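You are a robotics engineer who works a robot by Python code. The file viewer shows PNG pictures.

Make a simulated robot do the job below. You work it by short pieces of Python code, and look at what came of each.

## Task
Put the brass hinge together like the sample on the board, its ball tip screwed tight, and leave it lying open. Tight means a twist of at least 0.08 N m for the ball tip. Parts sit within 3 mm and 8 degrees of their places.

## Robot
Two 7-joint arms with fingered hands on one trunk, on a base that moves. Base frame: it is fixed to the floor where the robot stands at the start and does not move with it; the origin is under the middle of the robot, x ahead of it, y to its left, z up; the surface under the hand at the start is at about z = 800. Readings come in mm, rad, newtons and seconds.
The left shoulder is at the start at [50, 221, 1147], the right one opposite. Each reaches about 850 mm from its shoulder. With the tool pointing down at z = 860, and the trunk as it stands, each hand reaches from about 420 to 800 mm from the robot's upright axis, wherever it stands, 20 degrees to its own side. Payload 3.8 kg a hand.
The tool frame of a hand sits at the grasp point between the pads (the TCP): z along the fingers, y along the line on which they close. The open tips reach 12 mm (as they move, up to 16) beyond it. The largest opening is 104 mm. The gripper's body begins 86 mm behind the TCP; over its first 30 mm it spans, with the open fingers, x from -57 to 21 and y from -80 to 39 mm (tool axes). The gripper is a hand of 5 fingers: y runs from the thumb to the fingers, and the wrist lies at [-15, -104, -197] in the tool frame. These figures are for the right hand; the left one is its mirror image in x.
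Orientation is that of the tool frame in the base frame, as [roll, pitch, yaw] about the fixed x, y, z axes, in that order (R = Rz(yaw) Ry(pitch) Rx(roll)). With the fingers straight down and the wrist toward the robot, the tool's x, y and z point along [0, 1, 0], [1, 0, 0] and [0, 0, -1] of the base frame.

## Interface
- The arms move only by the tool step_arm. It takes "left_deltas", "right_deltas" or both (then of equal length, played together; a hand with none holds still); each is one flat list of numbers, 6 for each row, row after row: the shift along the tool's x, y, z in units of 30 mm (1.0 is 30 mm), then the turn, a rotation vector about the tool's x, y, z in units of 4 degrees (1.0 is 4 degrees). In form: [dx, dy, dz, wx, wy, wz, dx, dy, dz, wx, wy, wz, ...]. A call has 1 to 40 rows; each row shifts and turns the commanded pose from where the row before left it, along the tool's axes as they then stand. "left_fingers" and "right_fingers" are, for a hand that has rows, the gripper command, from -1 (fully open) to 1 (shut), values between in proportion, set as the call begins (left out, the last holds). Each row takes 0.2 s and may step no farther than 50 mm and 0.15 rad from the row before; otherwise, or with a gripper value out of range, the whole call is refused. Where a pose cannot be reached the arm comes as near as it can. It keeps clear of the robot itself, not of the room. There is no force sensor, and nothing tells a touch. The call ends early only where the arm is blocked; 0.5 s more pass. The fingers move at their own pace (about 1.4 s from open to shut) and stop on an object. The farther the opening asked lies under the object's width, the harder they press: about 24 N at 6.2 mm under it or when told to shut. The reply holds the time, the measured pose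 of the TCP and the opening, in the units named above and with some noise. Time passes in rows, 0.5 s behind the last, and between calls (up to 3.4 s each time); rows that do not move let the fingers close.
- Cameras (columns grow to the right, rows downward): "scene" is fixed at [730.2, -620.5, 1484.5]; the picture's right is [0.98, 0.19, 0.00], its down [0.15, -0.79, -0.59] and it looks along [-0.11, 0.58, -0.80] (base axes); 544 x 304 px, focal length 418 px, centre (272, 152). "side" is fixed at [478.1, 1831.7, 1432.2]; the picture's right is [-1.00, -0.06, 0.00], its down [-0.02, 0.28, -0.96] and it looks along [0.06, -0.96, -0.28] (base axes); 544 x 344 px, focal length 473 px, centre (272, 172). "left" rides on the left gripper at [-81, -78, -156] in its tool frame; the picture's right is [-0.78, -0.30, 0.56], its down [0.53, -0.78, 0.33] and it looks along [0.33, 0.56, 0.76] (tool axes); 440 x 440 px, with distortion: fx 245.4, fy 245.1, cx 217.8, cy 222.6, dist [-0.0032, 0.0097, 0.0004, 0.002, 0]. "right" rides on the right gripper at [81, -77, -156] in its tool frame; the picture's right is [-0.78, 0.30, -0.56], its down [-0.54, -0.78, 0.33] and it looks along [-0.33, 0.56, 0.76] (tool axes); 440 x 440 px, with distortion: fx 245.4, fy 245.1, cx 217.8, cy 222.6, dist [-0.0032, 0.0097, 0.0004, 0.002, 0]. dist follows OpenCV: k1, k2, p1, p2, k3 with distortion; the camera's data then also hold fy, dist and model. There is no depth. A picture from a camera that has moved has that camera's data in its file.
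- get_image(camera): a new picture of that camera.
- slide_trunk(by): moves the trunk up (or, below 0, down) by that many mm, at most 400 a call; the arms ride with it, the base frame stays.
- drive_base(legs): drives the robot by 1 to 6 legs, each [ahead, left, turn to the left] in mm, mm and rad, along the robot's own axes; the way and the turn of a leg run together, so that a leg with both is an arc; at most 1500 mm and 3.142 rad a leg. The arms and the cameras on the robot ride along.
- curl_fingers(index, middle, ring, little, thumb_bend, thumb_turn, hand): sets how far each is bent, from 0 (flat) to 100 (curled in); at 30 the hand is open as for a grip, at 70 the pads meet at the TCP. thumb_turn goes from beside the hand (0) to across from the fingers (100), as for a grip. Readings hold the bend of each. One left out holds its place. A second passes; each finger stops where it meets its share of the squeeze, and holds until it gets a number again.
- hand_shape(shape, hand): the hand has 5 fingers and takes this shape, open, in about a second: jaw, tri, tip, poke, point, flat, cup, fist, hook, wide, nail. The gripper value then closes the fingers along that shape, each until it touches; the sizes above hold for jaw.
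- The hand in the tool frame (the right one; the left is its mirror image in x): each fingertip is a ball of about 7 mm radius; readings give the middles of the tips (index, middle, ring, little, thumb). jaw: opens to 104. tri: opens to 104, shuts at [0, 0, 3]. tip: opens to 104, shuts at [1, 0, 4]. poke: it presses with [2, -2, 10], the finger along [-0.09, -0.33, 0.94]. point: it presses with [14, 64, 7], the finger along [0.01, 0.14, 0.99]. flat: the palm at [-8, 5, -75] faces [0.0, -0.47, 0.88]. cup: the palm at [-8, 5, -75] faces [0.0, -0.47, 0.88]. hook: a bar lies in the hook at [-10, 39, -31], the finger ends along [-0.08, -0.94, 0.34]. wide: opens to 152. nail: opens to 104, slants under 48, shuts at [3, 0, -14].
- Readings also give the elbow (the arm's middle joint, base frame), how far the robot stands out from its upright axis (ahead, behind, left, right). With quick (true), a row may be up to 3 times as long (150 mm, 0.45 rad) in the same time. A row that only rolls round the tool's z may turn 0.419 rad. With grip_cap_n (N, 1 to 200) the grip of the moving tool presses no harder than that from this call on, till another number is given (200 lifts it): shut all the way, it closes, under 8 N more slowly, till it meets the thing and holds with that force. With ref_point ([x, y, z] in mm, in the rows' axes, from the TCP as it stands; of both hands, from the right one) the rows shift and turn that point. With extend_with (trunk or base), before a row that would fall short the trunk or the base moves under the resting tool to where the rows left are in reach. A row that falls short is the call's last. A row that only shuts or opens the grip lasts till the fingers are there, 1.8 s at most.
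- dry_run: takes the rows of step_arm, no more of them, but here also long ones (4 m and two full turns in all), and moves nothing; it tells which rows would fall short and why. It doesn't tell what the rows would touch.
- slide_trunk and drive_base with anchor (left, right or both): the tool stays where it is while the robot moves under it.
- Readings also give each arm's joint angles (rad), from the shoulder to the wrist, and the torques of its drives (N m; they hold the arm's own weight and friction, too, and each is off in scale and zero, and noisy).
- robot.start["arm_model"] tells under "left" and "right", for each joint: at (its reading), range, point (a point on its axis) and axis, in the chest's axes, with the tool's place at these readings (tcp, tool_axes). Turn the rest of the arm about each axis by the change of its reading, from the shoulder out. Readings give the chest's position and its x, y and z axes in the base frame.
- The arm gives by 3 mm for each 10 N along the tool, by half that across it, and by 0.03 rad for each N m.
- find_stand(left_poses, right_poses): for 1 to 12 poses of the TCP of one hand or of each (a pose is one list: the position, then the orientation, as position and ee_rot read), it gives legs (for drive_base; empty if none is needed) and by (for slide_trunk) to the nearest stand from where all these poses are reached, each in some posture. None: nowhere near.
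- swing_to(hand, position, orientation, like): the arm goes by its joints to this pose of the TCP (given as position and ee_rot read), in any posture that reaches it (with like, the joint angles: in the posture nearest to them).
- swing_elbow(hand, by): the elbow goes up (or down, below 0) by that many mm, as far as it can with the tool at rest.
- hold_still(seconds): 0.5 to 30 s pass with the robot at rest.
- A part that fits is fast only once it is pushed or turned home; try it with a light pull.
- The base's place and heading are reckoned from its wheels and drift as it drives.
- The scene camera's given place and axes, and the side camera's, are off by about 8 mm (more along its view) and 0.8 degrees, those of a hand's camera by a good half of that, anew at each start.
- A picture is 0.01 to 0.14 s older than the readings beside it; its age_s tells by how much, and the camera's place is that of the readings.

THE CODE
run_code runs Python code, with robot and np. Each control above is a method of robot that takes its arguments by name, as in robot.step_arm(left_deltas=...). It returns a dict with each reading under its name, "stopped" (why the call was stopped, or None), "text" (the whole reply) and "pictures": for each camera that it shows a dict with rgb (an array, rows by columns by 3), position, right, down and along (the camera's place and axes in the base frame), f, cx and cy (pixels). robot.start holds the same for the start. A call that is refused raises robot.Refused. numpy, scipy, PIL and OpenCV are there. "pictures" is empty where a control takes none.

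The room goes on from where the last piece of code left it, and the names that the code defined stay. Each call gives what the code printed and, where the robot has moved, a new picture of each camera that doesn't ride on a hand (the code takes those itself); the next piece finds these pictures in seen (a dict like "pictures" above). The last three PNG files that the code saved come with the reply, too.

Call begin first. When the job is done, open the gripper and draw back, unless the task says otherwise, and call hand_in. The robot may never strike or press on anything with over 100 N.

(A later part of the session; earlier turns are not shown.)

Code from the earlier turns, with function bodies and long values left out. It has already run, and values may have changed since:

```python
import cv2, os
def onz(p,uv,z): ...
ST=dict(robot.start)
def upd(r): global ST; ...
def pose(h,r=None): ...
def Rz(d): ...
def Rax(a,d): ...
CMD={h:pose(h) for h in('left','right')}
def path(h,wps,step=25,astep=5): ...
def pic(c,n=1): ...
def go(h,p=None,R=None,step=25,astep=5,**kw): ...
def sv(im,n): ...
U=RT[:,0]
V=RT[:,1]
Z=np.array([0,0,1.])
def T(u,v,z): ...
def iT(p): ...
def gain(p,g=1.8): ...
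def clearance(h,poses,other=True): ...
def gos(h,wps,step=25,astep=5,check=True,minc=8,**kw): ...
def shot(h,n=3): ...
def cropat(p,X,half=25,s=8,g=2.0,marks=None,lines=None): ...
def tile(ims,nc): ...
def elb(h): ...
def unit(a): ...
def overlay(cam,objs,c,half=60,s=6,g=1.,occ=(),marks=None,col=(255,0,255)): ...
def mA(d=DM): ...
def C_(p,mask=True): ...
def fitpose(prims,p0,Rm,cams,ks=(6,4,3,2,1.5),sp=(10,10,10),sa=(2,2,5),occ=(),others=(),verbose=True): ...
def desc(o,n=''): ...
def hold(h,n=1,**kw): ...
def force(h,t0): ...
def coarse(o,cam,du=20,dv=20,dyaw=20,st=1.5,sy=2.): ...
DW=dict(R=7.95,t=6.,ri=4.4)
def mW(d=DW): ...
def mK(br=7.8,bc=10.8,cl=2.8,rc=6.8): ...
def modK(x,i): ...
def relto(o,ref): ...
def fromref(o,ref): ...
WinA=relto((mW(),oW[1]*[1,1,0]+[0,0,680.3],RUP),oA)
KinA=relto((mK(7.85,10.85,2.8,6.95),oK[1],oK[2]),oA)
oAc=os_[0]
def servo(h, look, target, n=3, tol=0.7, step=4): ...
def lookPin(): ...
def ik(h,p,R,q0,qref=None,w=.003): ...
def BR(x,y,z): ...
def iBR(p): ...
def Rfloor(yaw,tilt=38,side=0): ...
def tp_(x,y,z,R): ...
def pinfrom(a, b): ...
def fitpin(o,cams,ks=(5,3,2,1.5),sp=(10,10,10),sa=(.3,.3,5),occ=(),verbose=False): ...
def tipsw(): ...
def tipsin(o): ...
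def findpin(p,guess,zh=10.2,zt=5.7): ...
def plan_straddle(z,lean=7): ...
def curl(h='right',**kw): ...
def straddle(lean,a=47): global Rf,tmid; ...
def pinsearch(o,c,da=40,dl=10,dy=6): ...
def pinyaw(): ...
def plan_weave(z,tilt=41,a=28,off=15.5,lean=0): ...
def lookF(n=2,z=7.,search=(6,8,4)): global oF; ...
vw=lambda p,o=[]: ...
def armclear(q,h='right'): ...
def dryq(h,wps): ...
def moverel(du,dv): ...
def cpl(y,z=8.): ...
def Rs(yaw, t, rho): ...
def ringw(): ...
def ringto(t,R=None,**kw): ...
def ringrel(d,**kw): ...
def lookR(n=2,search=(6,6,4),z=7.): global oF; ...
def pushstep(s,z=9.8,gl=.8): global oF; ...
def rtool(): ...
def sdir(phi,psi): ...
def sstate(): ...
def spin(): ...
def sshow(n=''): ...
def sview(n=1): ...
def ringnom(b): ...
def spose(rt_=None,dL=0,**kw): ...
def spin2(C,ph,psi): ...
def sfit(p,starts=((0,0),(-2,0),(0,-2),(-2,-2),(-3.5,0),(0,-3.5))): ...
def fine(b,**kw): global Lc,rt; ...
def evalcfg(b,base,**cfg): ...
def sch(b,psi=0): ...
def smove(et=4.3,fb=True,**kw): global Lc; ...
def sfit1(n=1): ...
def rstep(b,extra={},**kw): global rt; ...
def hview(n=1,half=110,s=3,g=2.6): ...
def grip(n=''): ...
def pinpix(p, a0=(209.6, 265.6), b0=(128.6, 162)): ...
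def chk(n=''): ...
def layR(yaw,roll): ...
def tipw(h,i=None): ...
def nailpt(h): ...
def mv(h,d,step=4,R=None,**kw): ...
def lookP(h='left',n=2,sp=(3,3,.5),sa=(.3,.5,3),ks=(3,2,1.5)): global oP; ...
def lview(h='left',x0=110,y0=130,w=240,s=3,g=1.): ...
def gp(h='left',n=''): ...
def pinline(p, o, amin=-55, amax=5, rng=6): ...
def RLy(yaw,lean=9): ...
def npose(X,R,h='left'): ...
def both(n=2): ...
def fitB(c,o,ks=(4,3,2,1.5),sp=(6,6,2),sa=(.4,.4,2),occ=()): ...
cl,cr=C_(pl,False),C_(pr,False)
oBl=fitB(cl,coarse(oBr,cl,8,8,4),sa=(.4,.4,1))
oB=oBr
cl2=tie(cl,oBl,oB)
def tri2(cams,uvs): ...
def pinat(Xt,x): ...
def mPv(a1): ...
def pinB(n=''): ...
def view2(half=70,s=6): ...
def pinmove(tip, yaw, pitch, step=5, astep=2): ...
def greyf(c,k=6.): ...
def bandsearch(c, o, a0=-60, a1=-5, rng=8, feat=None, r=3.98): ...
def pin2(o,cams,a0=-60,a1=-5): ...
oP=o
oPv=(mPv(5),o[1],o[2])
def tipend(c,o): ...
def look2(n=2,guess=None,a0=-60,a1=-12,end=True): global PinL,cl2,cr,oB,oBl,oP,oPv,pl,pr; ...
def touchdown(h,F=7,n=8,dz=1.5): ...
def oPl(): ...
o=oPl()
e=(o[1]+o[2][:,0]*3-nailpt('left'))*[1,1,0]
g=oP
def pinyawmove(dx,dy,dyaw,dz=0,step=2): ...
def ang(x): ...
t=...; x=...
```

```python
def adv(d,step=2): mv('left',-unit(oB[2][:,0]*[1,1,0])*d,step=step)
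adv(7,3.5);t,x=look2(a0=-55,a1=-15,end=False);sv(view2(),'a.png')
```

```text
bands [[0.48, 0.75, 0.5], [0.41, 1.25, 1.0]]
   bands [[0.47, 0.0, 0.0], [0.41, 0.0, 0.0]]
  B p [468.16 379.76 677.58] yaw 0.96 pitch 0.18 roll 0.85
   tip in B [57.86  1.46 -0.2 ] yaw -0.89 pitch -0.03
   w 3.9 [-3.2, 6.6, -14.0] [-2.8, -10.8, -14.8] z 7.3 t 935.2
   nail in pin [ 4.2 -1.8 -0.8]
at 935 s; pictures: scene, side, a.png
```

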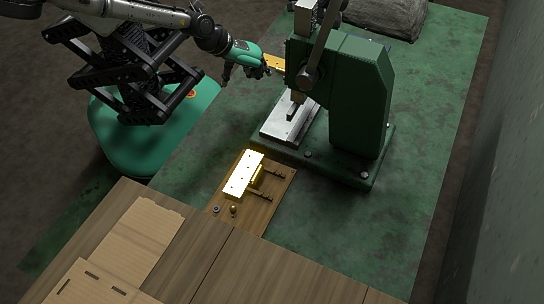

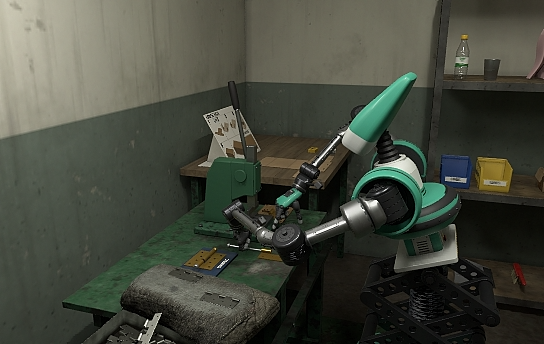

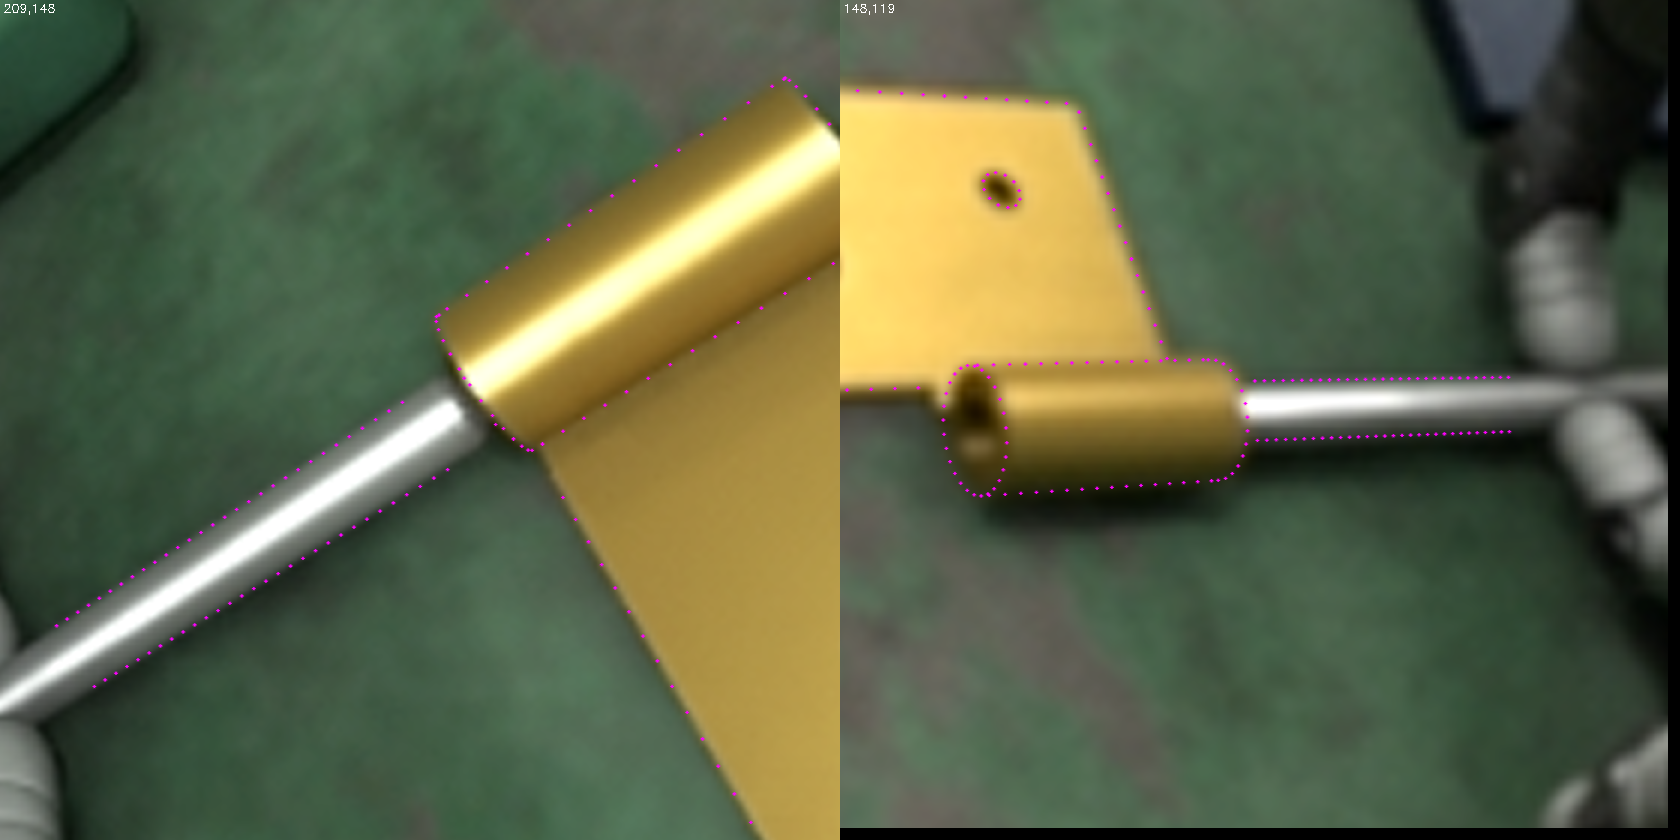

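```python
pinyawmove(0,-.7,0,.3);t,x=look2(a0=-55,a1=-15,end=False)
adv(6,2);t,x=look2(a0=-50,a1=-15,end=False);sv(view2(),'a.png')
```

```text
bands [[0.46, -0.5, 0.0], [0.4, 0.0, 0.0]]
   bands [[0.46, 0.0, 0.0], [0.4, 0.0, 0.0]]
  B p [468.21 379.84 677.5 ] yaw 0.96 pitch 0.17 roll 0.85
   tip in B [58.56  0.87  0.61] yaw -0.48 pitch -0.78
   w 3.9 [-3.2, 6.6, -14.0] [-2.8, -10.8, -14.8] z 7.3 t 936.2
   nail in pin [ 4.2 -2.  -0.5]
   bands [[0.46, 0.5, 0.5], [0.4, -1.75, -1.0]]
   bands [[0.47, -0.25, 0.0], [0.4, 0.25, 0.0]]
  B p [468.18 379.84 677.5 ] yaw 0.95 pitch 0.19 roll 0.85
   tip in B [51.03 -0.5   1.03] yaw 0.24 pitch -0.36
   w 3.9 [-3.2, 6.6, -14.0] [-2.8, -10.8, -14.8] z 9.7 t 938.2
   nail in pin [ 4.2 -1.9  0.9]
at 938 s; pictures: scene, side, a.png
```

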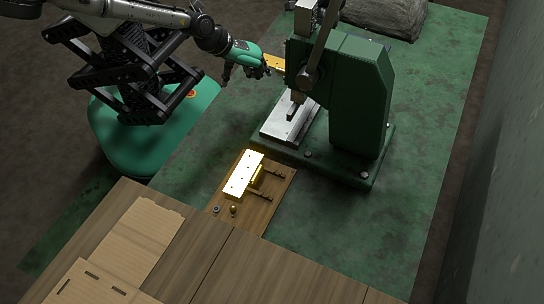

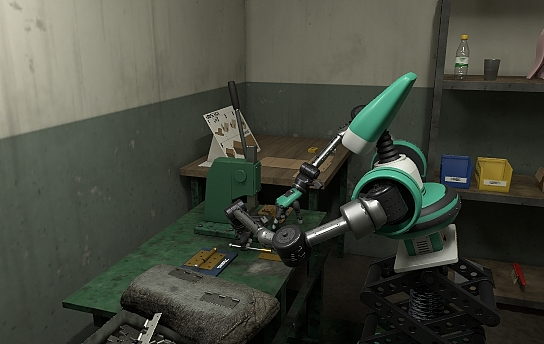

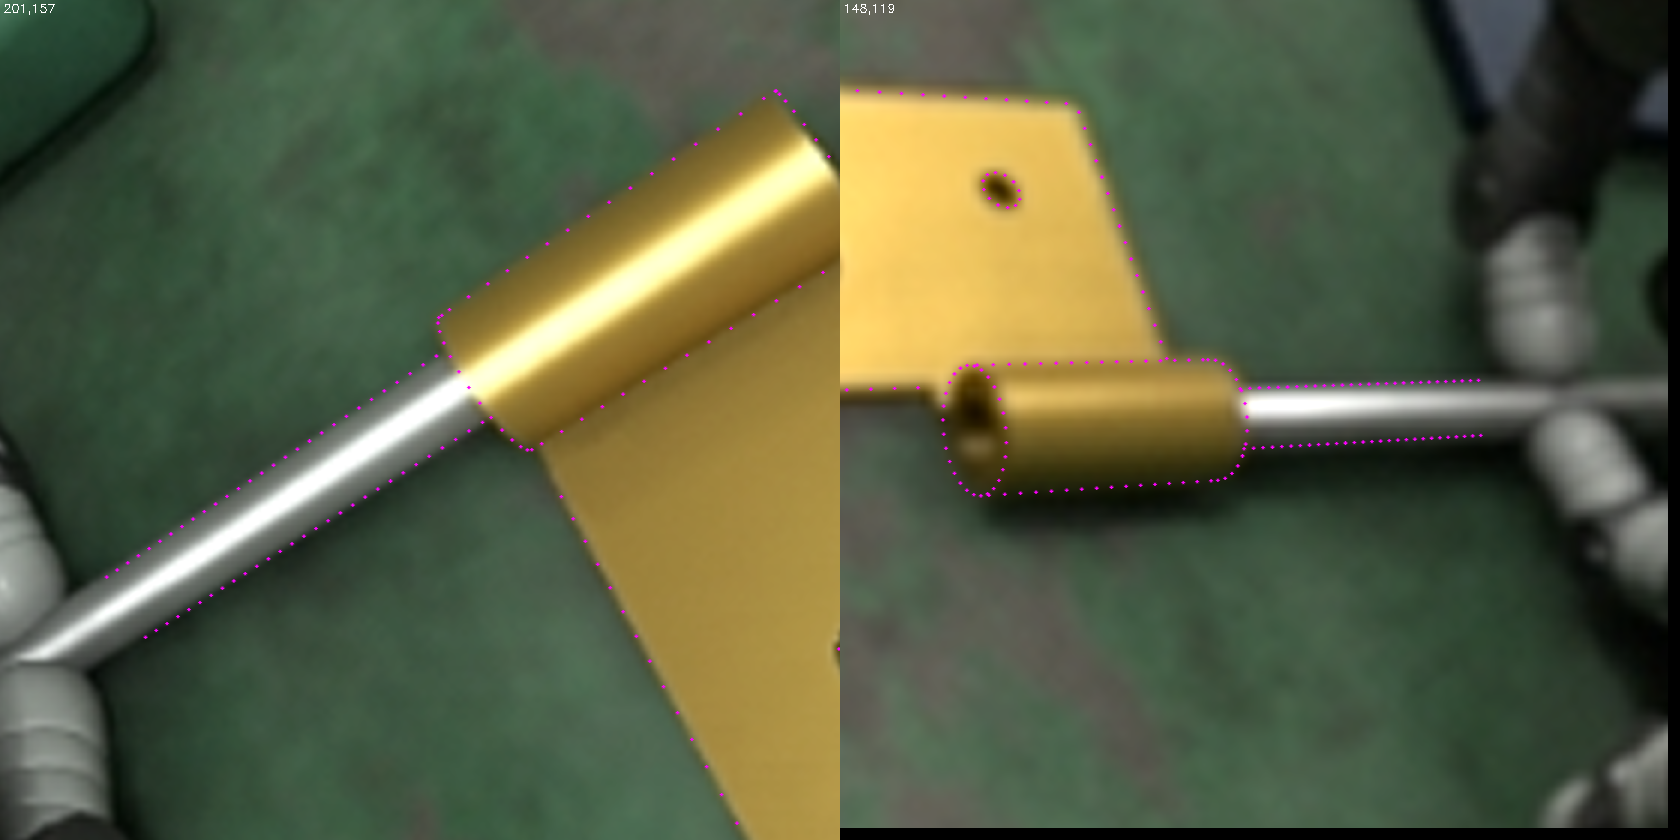

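```python
for d,a0 in((10,-40),(12,-28)):
    adv(d,2.5);t,x=look2(a0=a0,a1=-10,end=False)
def view2(half=70,s=6,x=70):
    X=oB[1]+oB[2][:,0]*x;return tile([overlay(cl2,[oPv,oB],X,half,s,1.1),overlay(cr,[oPv,oB],X,half*2//3,s*3//2,1.4)],2)
sv(view2(x=45),'a.png')
```

```text
bands [[0.48, 0.75, 0.5], [0.41, 1.75, 1.0]]
   bands [[0.47, 0.0, 0.0], [0.41, 0.0, 0.0]]
  B p [468.16 379.9  677.53] yaw 0.94 pitch 0.20 roll 0.84
   tip in B [43.72  0.93  2.32] yaw -0.92 pitch -1.47
   w 3.9 [-3.2, 6.6, -14.0] [-2.8, -10.8, -14.8] z 9.3 t 939.8
   nail in pin [ 4.2 -2.5  0.6]
   bands [[0.49, -2.0, -2.0], [0.4, -2.0, -0.5]]
   bands [[0.49, 0.0, 0.0], [0.41, 0.75, -0.5]]
  B p [468.2  379.84 677.52] yaw 0.97 pitch 0.22 roll 0.85
   tip in B [31.46  0.57  1.58] yaw -0.39 pitch -0.50
   w 3.9 [-3.2, 6.6, -14.0] [-2.8, -10.8, -14.8] z 8.4 t 941.6
   nail in pin [ 4.3 -1.  -0.8]
at 942 s; pictures: scene, side, a.png
```

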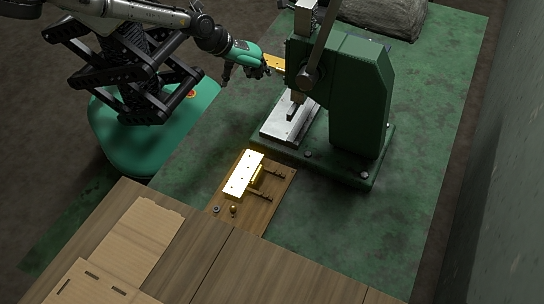

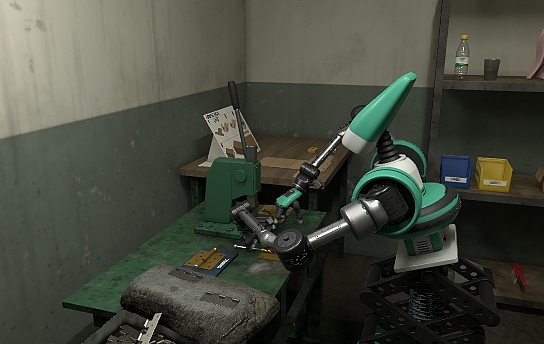

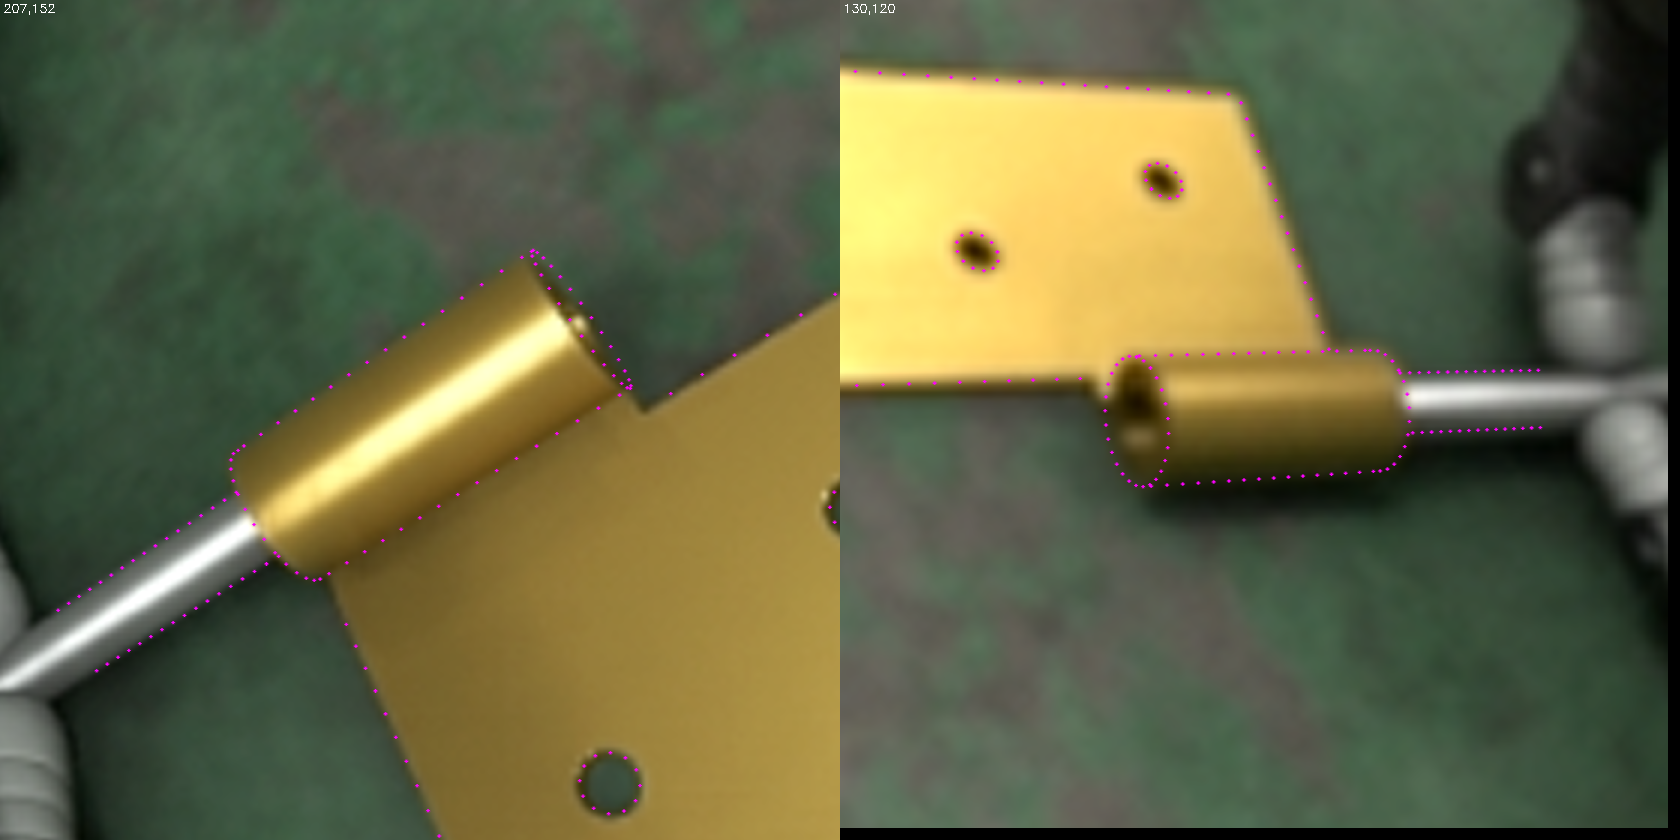

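```python
def Rn(yaw,lean=0,tilt=0): return Rfloor(yaw,tilt)@Rax([0,1,0],-lean)   # right hand: lean>0 moves the wrist toward +x
hold('right',1,fingers=.45,quiet=True)
Wg=T(572,-68,680)
RW=Rn(-5,10);print(iT(RW@np.array([-15,-104,-197.])))
w=[(T(470,160,800),Rfloor(25,0)),npose(Wg+T(-20,30,110),RW,'right'),npose(Wg+T(-5,10,60),RW,'right')]
print(dryq('right',w+[npose(Wg+Z*3,RW,'right')]),clearance('right',path('right',w)),clearance('right',[npose(Wg+Z*3,RW,'right')]))
gos('right',w,25,5);elb('right')
p=shot('right',4);c=C_(p,False)
sv(tile([cv2.resize(gain(p,1.4)['rgb'],None,fx=2,fy=2,interpolation=cv2.INTER_CUBIC),cropat(p,Wg+T(15,5,0),44,10,1.5)],2),'a.png');print(DW)
```

```text
[-101.91    28.427  196.612]
ok (np.float64(25.7), 'wood', 'sphere', 7, 'row', 16) (np.float64(17.0), 'wood', 'sphere', 5, 'row', 0)
right pos [ 531.4 -208.6  725.2] err [ 0.637 -0.591 -1.059] aerr [ 0.275 -0.004  0.286] w 29.6 q [-0.288  1.986  0.269  1.808  1.155 -0.663  0.833] t 948.5
right shoulder [ 80. 150. 981.] elbow [ 178. -114. 1064.] wrist [465. -35. 922.] arm clearance (101.6, 'wood')
{'R': 7.95, 't': 6.0, 'ri': 4.4}
at 949 s; pictures: scene, side, a.png
```

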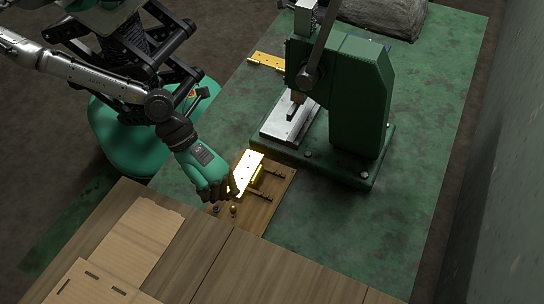

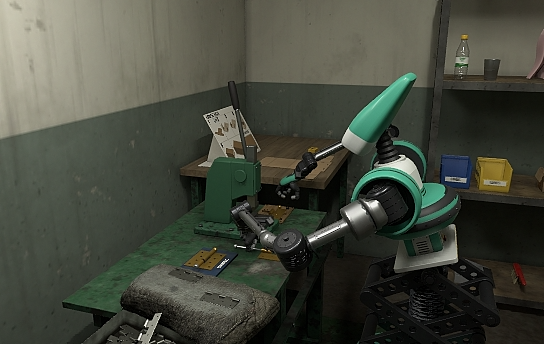

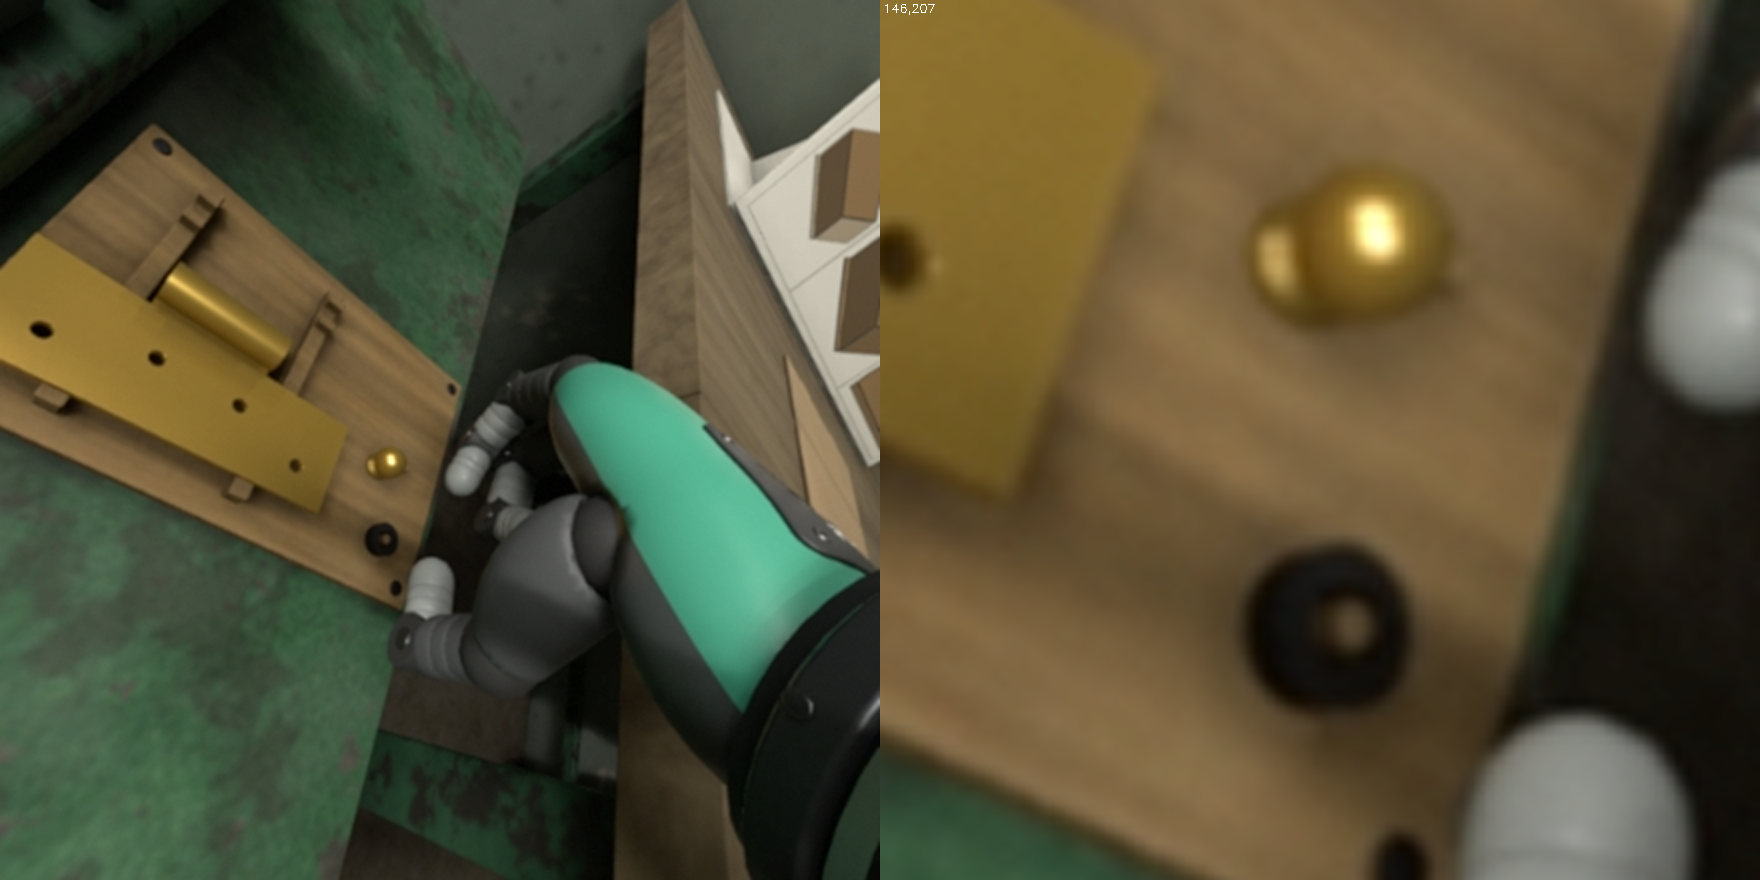

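```python
ZB=677.0
Rup=np.array([Z,U,V]).T   # model x axis = up
def upright(X): return np.array([Z,unit(np.cross(V,Z)),V]).T
Rup=np.array([Z,np.cross(V,Z)*-1,np.cross(Z,np.cross(V,Z)*-1)]).T;print(np.linalg.det(Rup))
W0=onz(c,(146+448/10-.45,207+627/10-.45),ZB+3);print(iT(W0))
oW=fitpose(mW(),W0,Rup,[c],ks=(3,2,1.5),sp=(3,3,.5),sa=(.3,.3,.3));print(iT(oW[1]))
K0=onz(c,(146+497/10-.45,207+243/10-.45),ZB+10.85);print(iT(K0))
oK=fitpose(mK(),K0*[1,1,0]+Z*ZB,Rup@Rax([0,1,0],180),[c],ks=(3,2,1.5),sp=(3,3,.5),sa=(.3,.3,.3));print(iT(oK[1]))
oAc=coarse(oAc,c,12,12,6);oAc=fitpose(mA(),oAc[1],oAc[2],[c],sp=(8,8,4),sa=(1,1,3));desc(oAc,'A')
for o in(fromref(WinA,oAc),fromref(KinA,oAc)): print(iT(o[1]))
sv(tile([overlay(c,[oW,oK],Wg+T(15,5,0),44,10,1.5),overlay(c,[oAc],oAc[1],110,4,1.5)],2),'a.png')
```

```text
0.9999999999999998
[571.026 -69.772 680.   ]
fit n 66 med 0.26 inl 0.68 x [-0.492  0.298 -0.057  0.     0.003  0.   ] sd [0.187 0.24  0.247 0.15  0.15  0.15 ]
[570.533 -69.475 679.943]
[604.456 -56.238 687.85 ]
fit n 73 med 0.13 inl 0.86 x [-0.338  0.593  0.022  0.002 -0.002 -0.   ] sd [0.194 0.197 0.246 0.149 0.149 0.15 ]
[604.118 -55.646 677.022]
fit n 187 med 0.13 inl 0.94 x [ 0.483  0.639 -0.357 -0.283  0.015  0.446] sd [0.126 0.063 0.244 0.299 0.312 0.163]
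A p [612.12  35.48 694.3 ] yaw -87.20 pitch 0.36 roll 0.12
[570.868 -69.773 679.646]
[604.53  -56.201 676.4  ]
at 949 s; pictures: a.png
```

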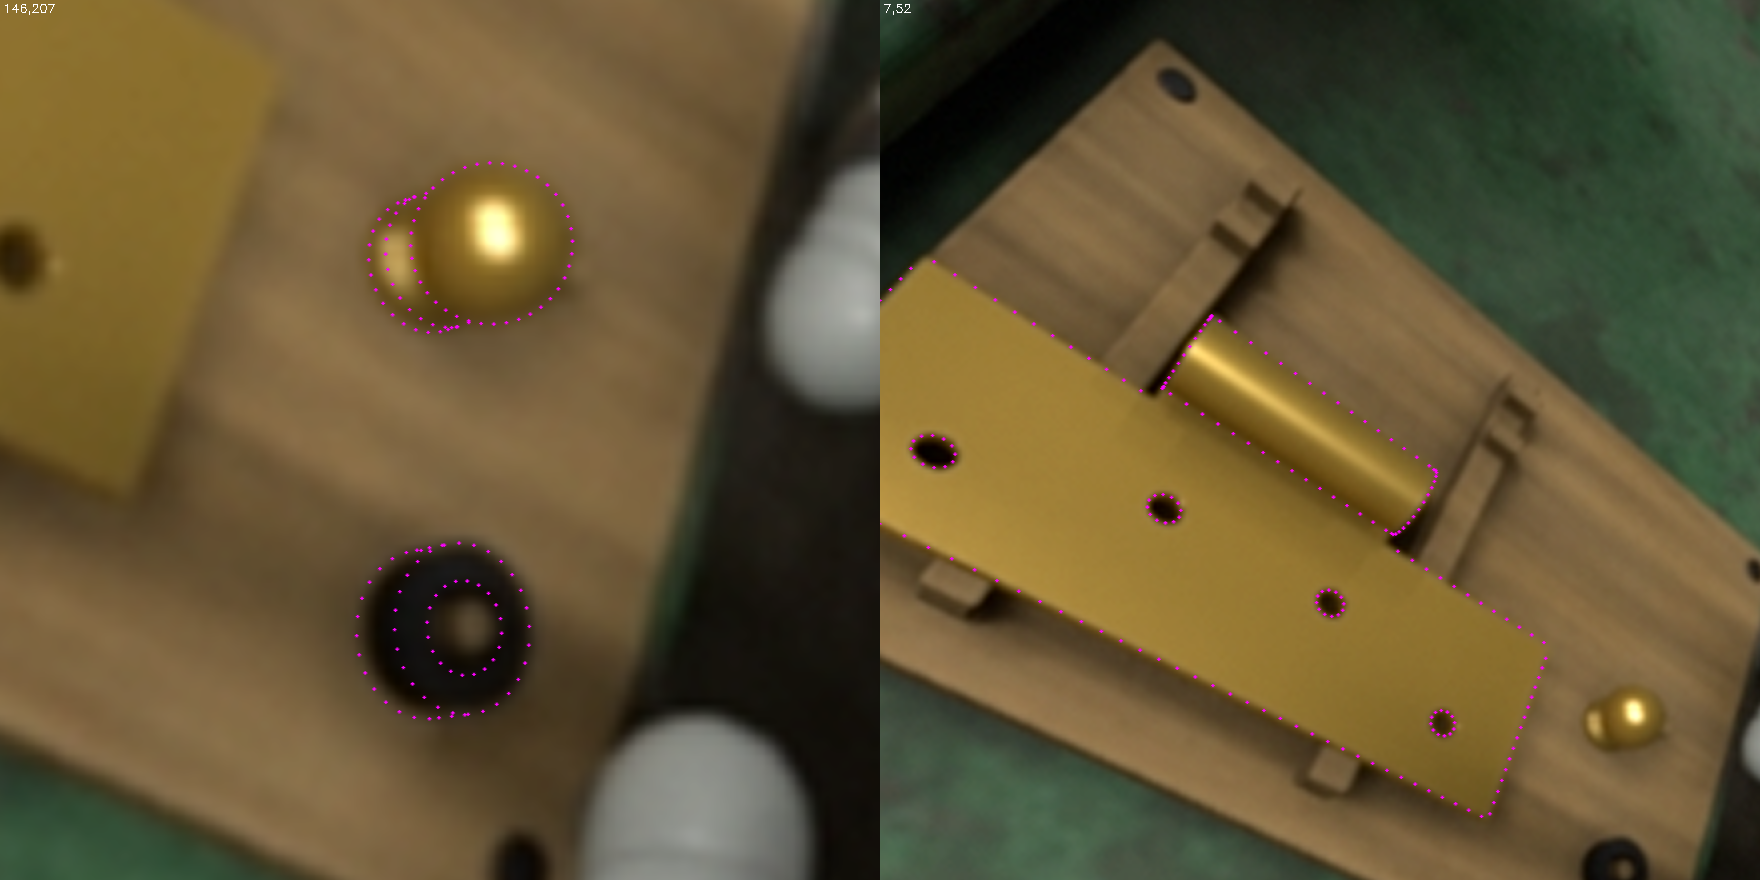

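```python
RW=Rn(-14,6)
print(clearance('right',[npose(oW[1]+Z*2,RW,'right')]),ST['right_fingertips'])
tnR=np.array([2.6,0,-14.5])
def lookW(h='right',n=3,ks=(3,2,1.5),g=None):
    global oW
    p=shot(h,n);c=C_(p,False);o=g or oW;oW=fitpose(mW(),o[1],o[2],[c],ks=ks,sp=(3,3,.3),sa=(.3,.3,.3),verbose=False)
    print('  washer',iT(oW[1]).round(1),'nail-washer (tool)',((nailpt(h)-oW[1])@pose(h)[1]).round(1),'horiz',iT(nailpt(h)-oW[1]).round(1));return p
go('right',*npose(oW[1]+Z*28,RW,'right'),step=8,check=False,quiet=True);p=lookW()
mv('right',(oW[1]-nailpt('right'))*[1,1,0]-Z*15,step=5);p=lookW()
sv(tile([overlay(C_(p,False),[oW],oW[1]+T(10,5,0),50,8,1.5),cropat(p,oW[1]+T(10,5,0),50,8,1.5,marks=[tipw('right',0),tipw('right',4)])],2),'a.png')
```

```text
(np.float64(9.6), 'wood', 'sphere', 5, 'row', 0) [[1.5, 21.8, -14.5], [-8.9, -3.9, -46.6], [-24.8, -7.7, -55.1], [-36.2, -8.3, -62.2], [2.3, -23.0, -15.7]]
  washer [571.5 -70.8 679.9] nail-washer (tool) [ -1.   -1.5 -26.1] horiz [-1.   2.  26.1]
  washer [571.4 -71.4 679.9] nail-washer (tool) [ -0.1   0.5 -10.7] horiz [ 0.8  0.9 10.6]
at 953 s; pictures: scene, side, a.png
```

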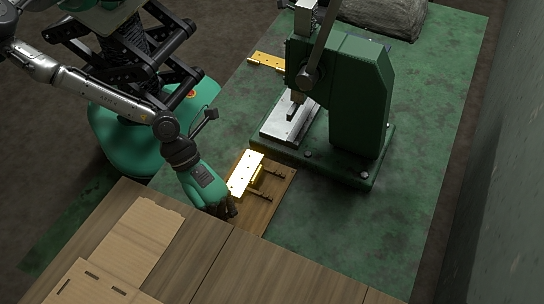

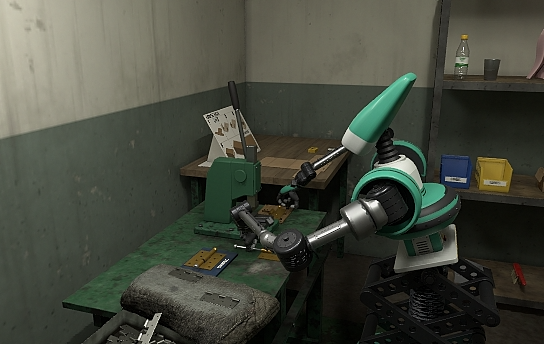

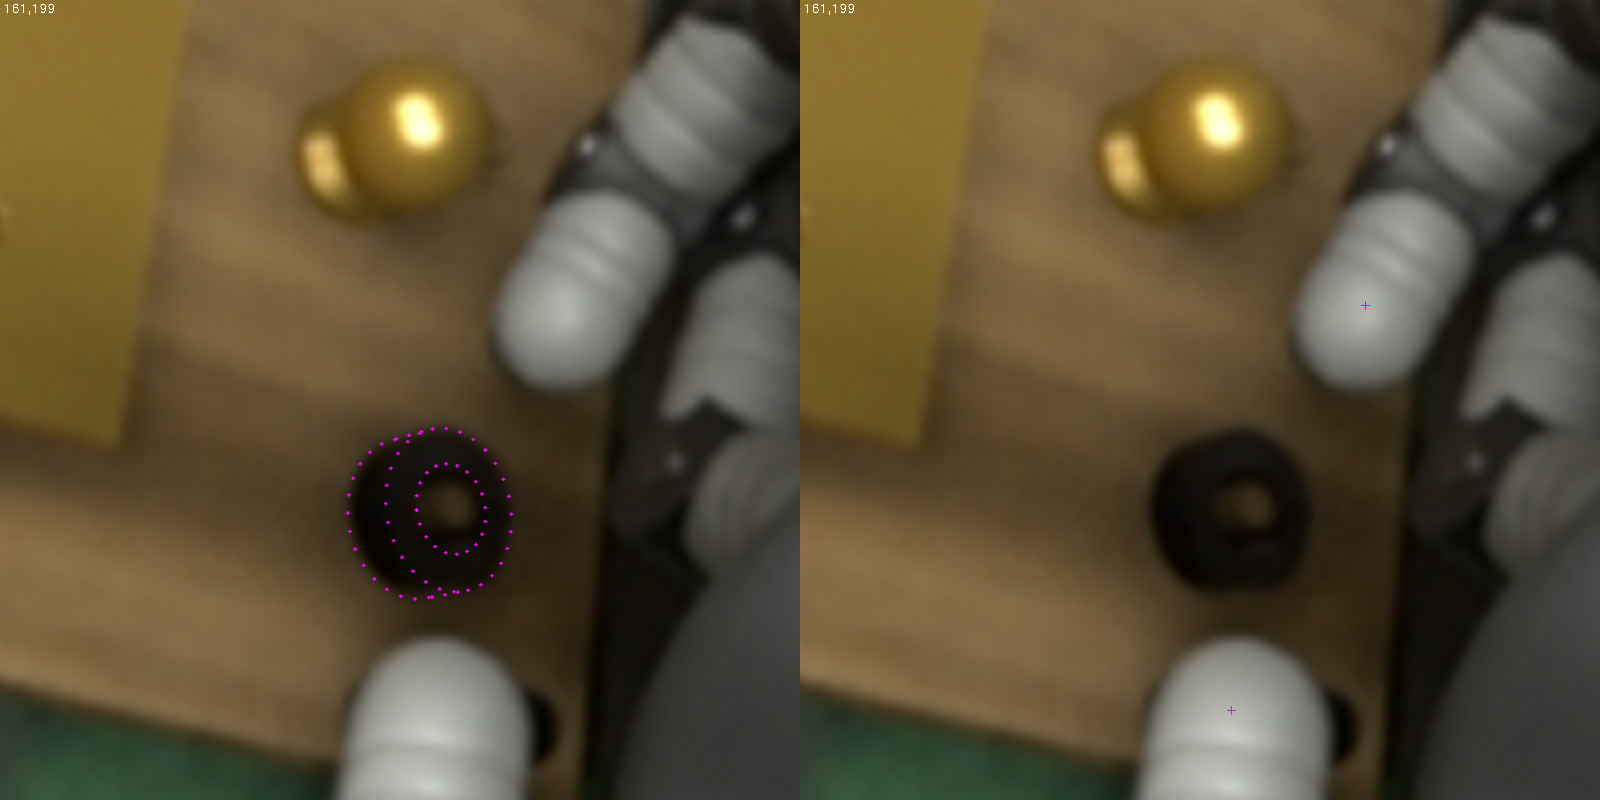

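```python
tnR=np.array([3.0,0,-14.5])
hold('right',1,fingers=.52,quiet=True);gp('right')
mv('right',(oW[1]-nailpt('right'))*[1,1,0]*.8+Z*(ZB+7.5-nailpt('right')[2]),step=3);p=lookW()
e=(oW[1]-nailpt('right'))*[1,1,0]
if np.linalg.norm(e)>.9: mv('right',e*.7);p=lookW()
touchdown('right',F=6);p=lookW();gp('right')
sv(tile([overlay(C_(p,False),[oW],oW[1]+T(0,0,0),40,10,1.5),cropat(p,oW[1],40,10,1.5,marks=[tipw('right',0),tipw('right',4)])],2),'a.png')
```

```text
w 24.8 [2.4, 18.3, -13.9] [2.2, -18.7, -15.9] z 20.8 t 953.6
  washer [572.2 -72.  679.9] nail-washer (tool) [-0.3 -1.  -4. ] horiz [-0.9  0.4  4. ]
  washer [572.2 -72.  679.9] nail-washer (tool) [-0.3 -1.  -4. ] horiz [-0.9  0.3  4. ]
   down: z 14.4 err 1.7 F 6.9
  washer [571.4 -70.5 679.8] nail-washer (tool) [-1.3  0.7 -4.2] horiz [ 0.5 -1.   4.3]
 w 25.0 [2.1, 19.5, -13.4] [2.3, -19.8, -15.2] z 14.4 t 958.3
at 958 s; pictures: scene, side, a.png
```

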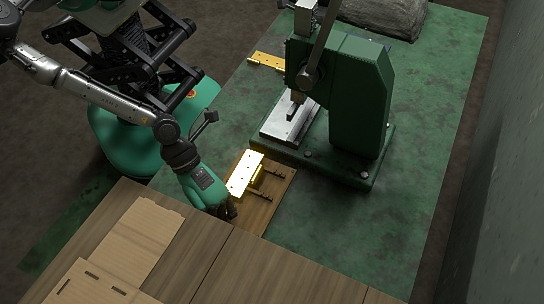

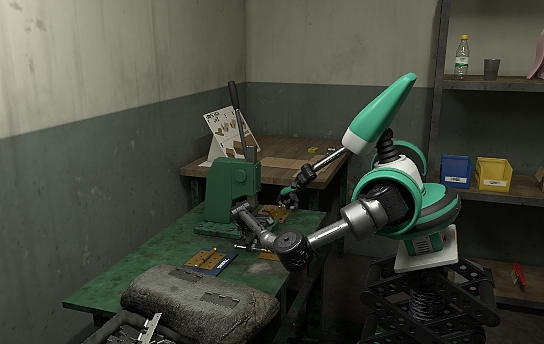

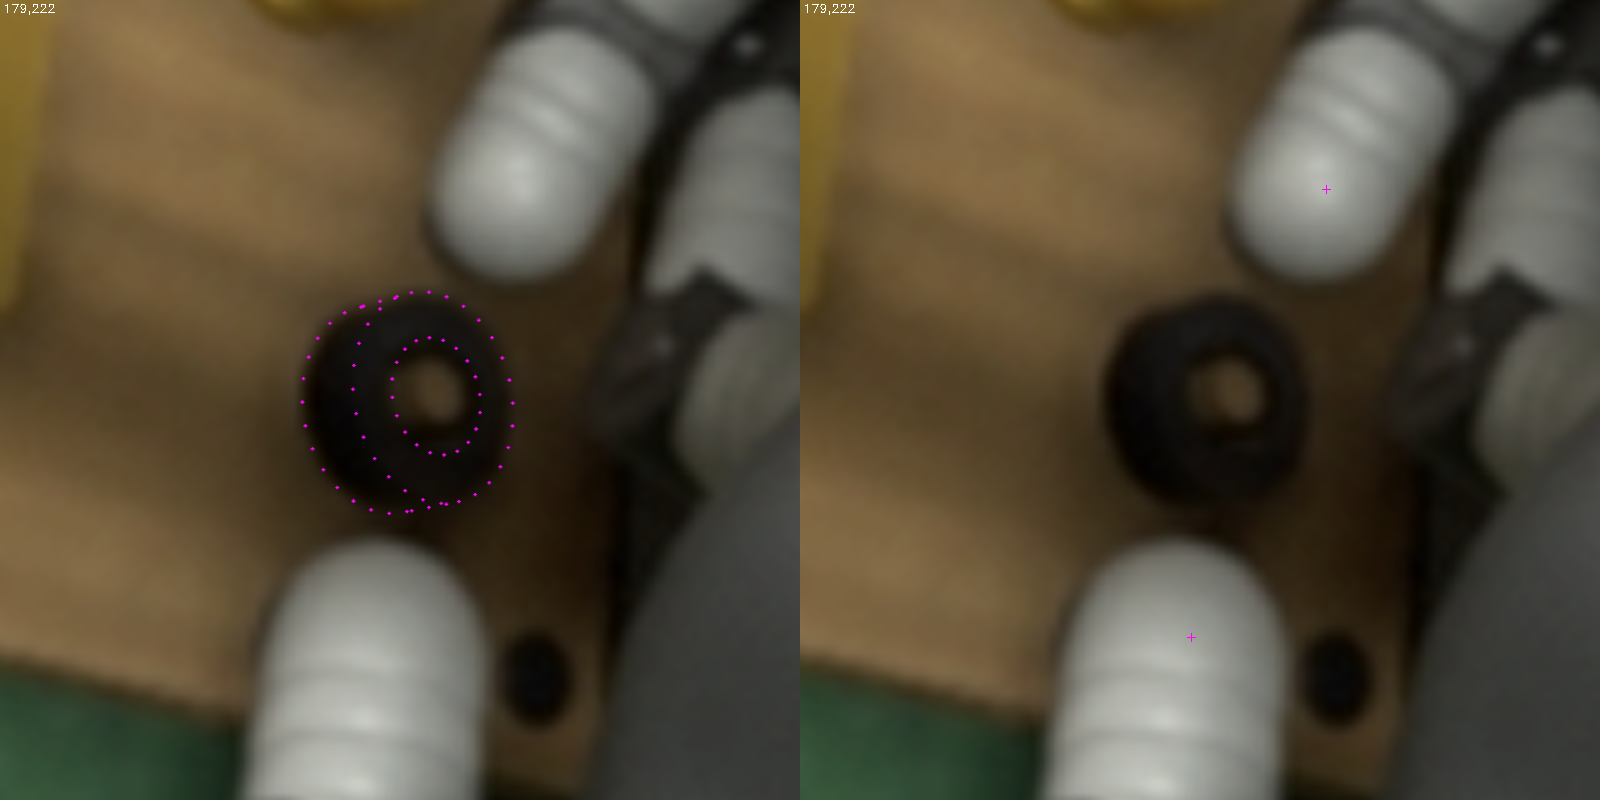

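```python
t0=np.array(ST['right_joint torques'])
for k in range(2):
    mv('right',-Z*1.3,step=2);print('z-ZB %.1f'%(nailpt('right')[2]-ZB),'err',iT(pose('right')[0]-CMD['right'][0]).round(1),'F',force('right',t0).round(1),(np.array([tipw('right',0)[2],tipw('right',4)[2]])-ZB).round(1))
p=lookW();gp('right')
sv(tile([overlay(C_(p,False),[oW],oW[1]+T(0,0,0),40,10,1.5),cropat(p,oW[1],40,10,1.5,marks=[tipw('right',0),tipw('right',4)])],2),'a.png')
```

```text
z-ZB 6.9 err [0.8 0.6 2.8] F [-0.3 -0.5  2.2] [6.  7.6]
z-ZB 6.8 err [0.8 0.7 4. ] F [-2.6 -1.6  5.4] [6.  7.4]
  washer [571.3 -71.3 679.8] nail-washer (tool) [-0.5  0.9 -4.2] horiz [ 0.8 -0.3  4.2]
 w 24.8 [2.1, 19.5, -13.4] [2.3, -19.8, -15.2] z 14.3 t 960.0
at 960 s; pictures: scene, side, a.png
```

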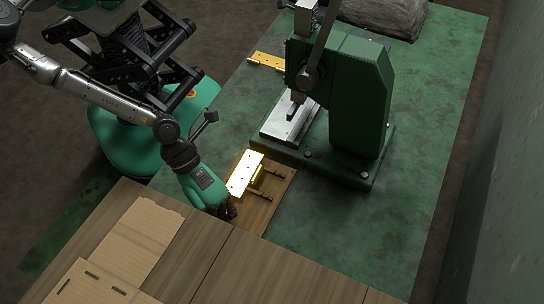

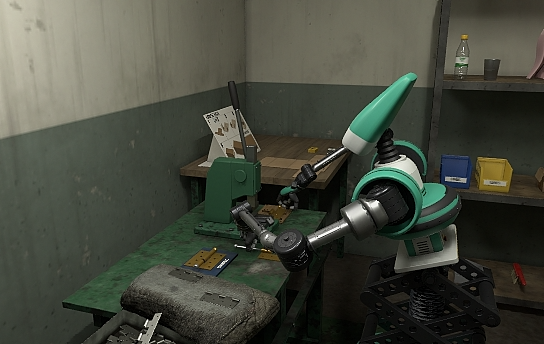

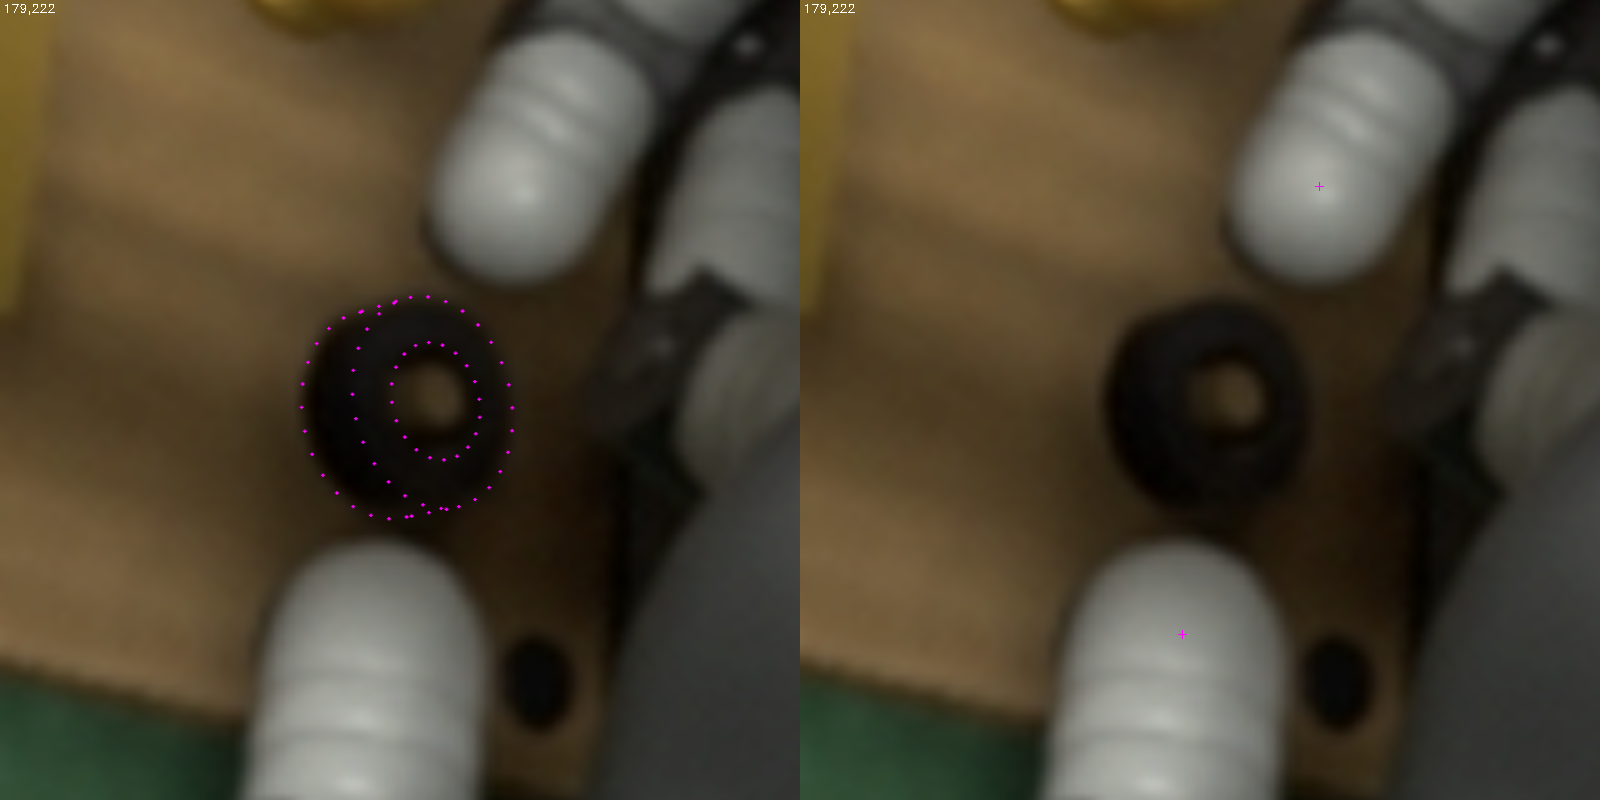

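```python
def wv(h='right',X=None,half=32,s=8,g=1.8,n=2):
    p=pic(h,n);p['tp'],p['tR']=pose(h);p['h']=h;return cropat(p,nailpt(h) if X is None else X,half,s,g)
mv('right',Z*1.0)
hold('right',1,fingers=1,grip_cap_n=5,quiet=True);gp('right');ims=[wv()]
upd(robot.hold_still(seconds=1.2));gp('right');ims.append(wv())
mv('right',Z*6.5,step=3.5);gp('right');ims.append(wv())
sv(tile(ims,3),'a.png')
```

```text
w 14.7 [3.0, 14.0, -15.0] [3.1, -14.2, -15.0] z 12.8 t 961.7
 w 13.4 [2.5, 12.7, -14.7] [3.2, -14.1, -15.6] z 12.6 t 962.9
 w 12.4 [2.7, 13.4, -13.3] [3.2, -14.1, -15.6] z 14.4 t 963.6
at 964 s; pictures: scene, side, a.png
```

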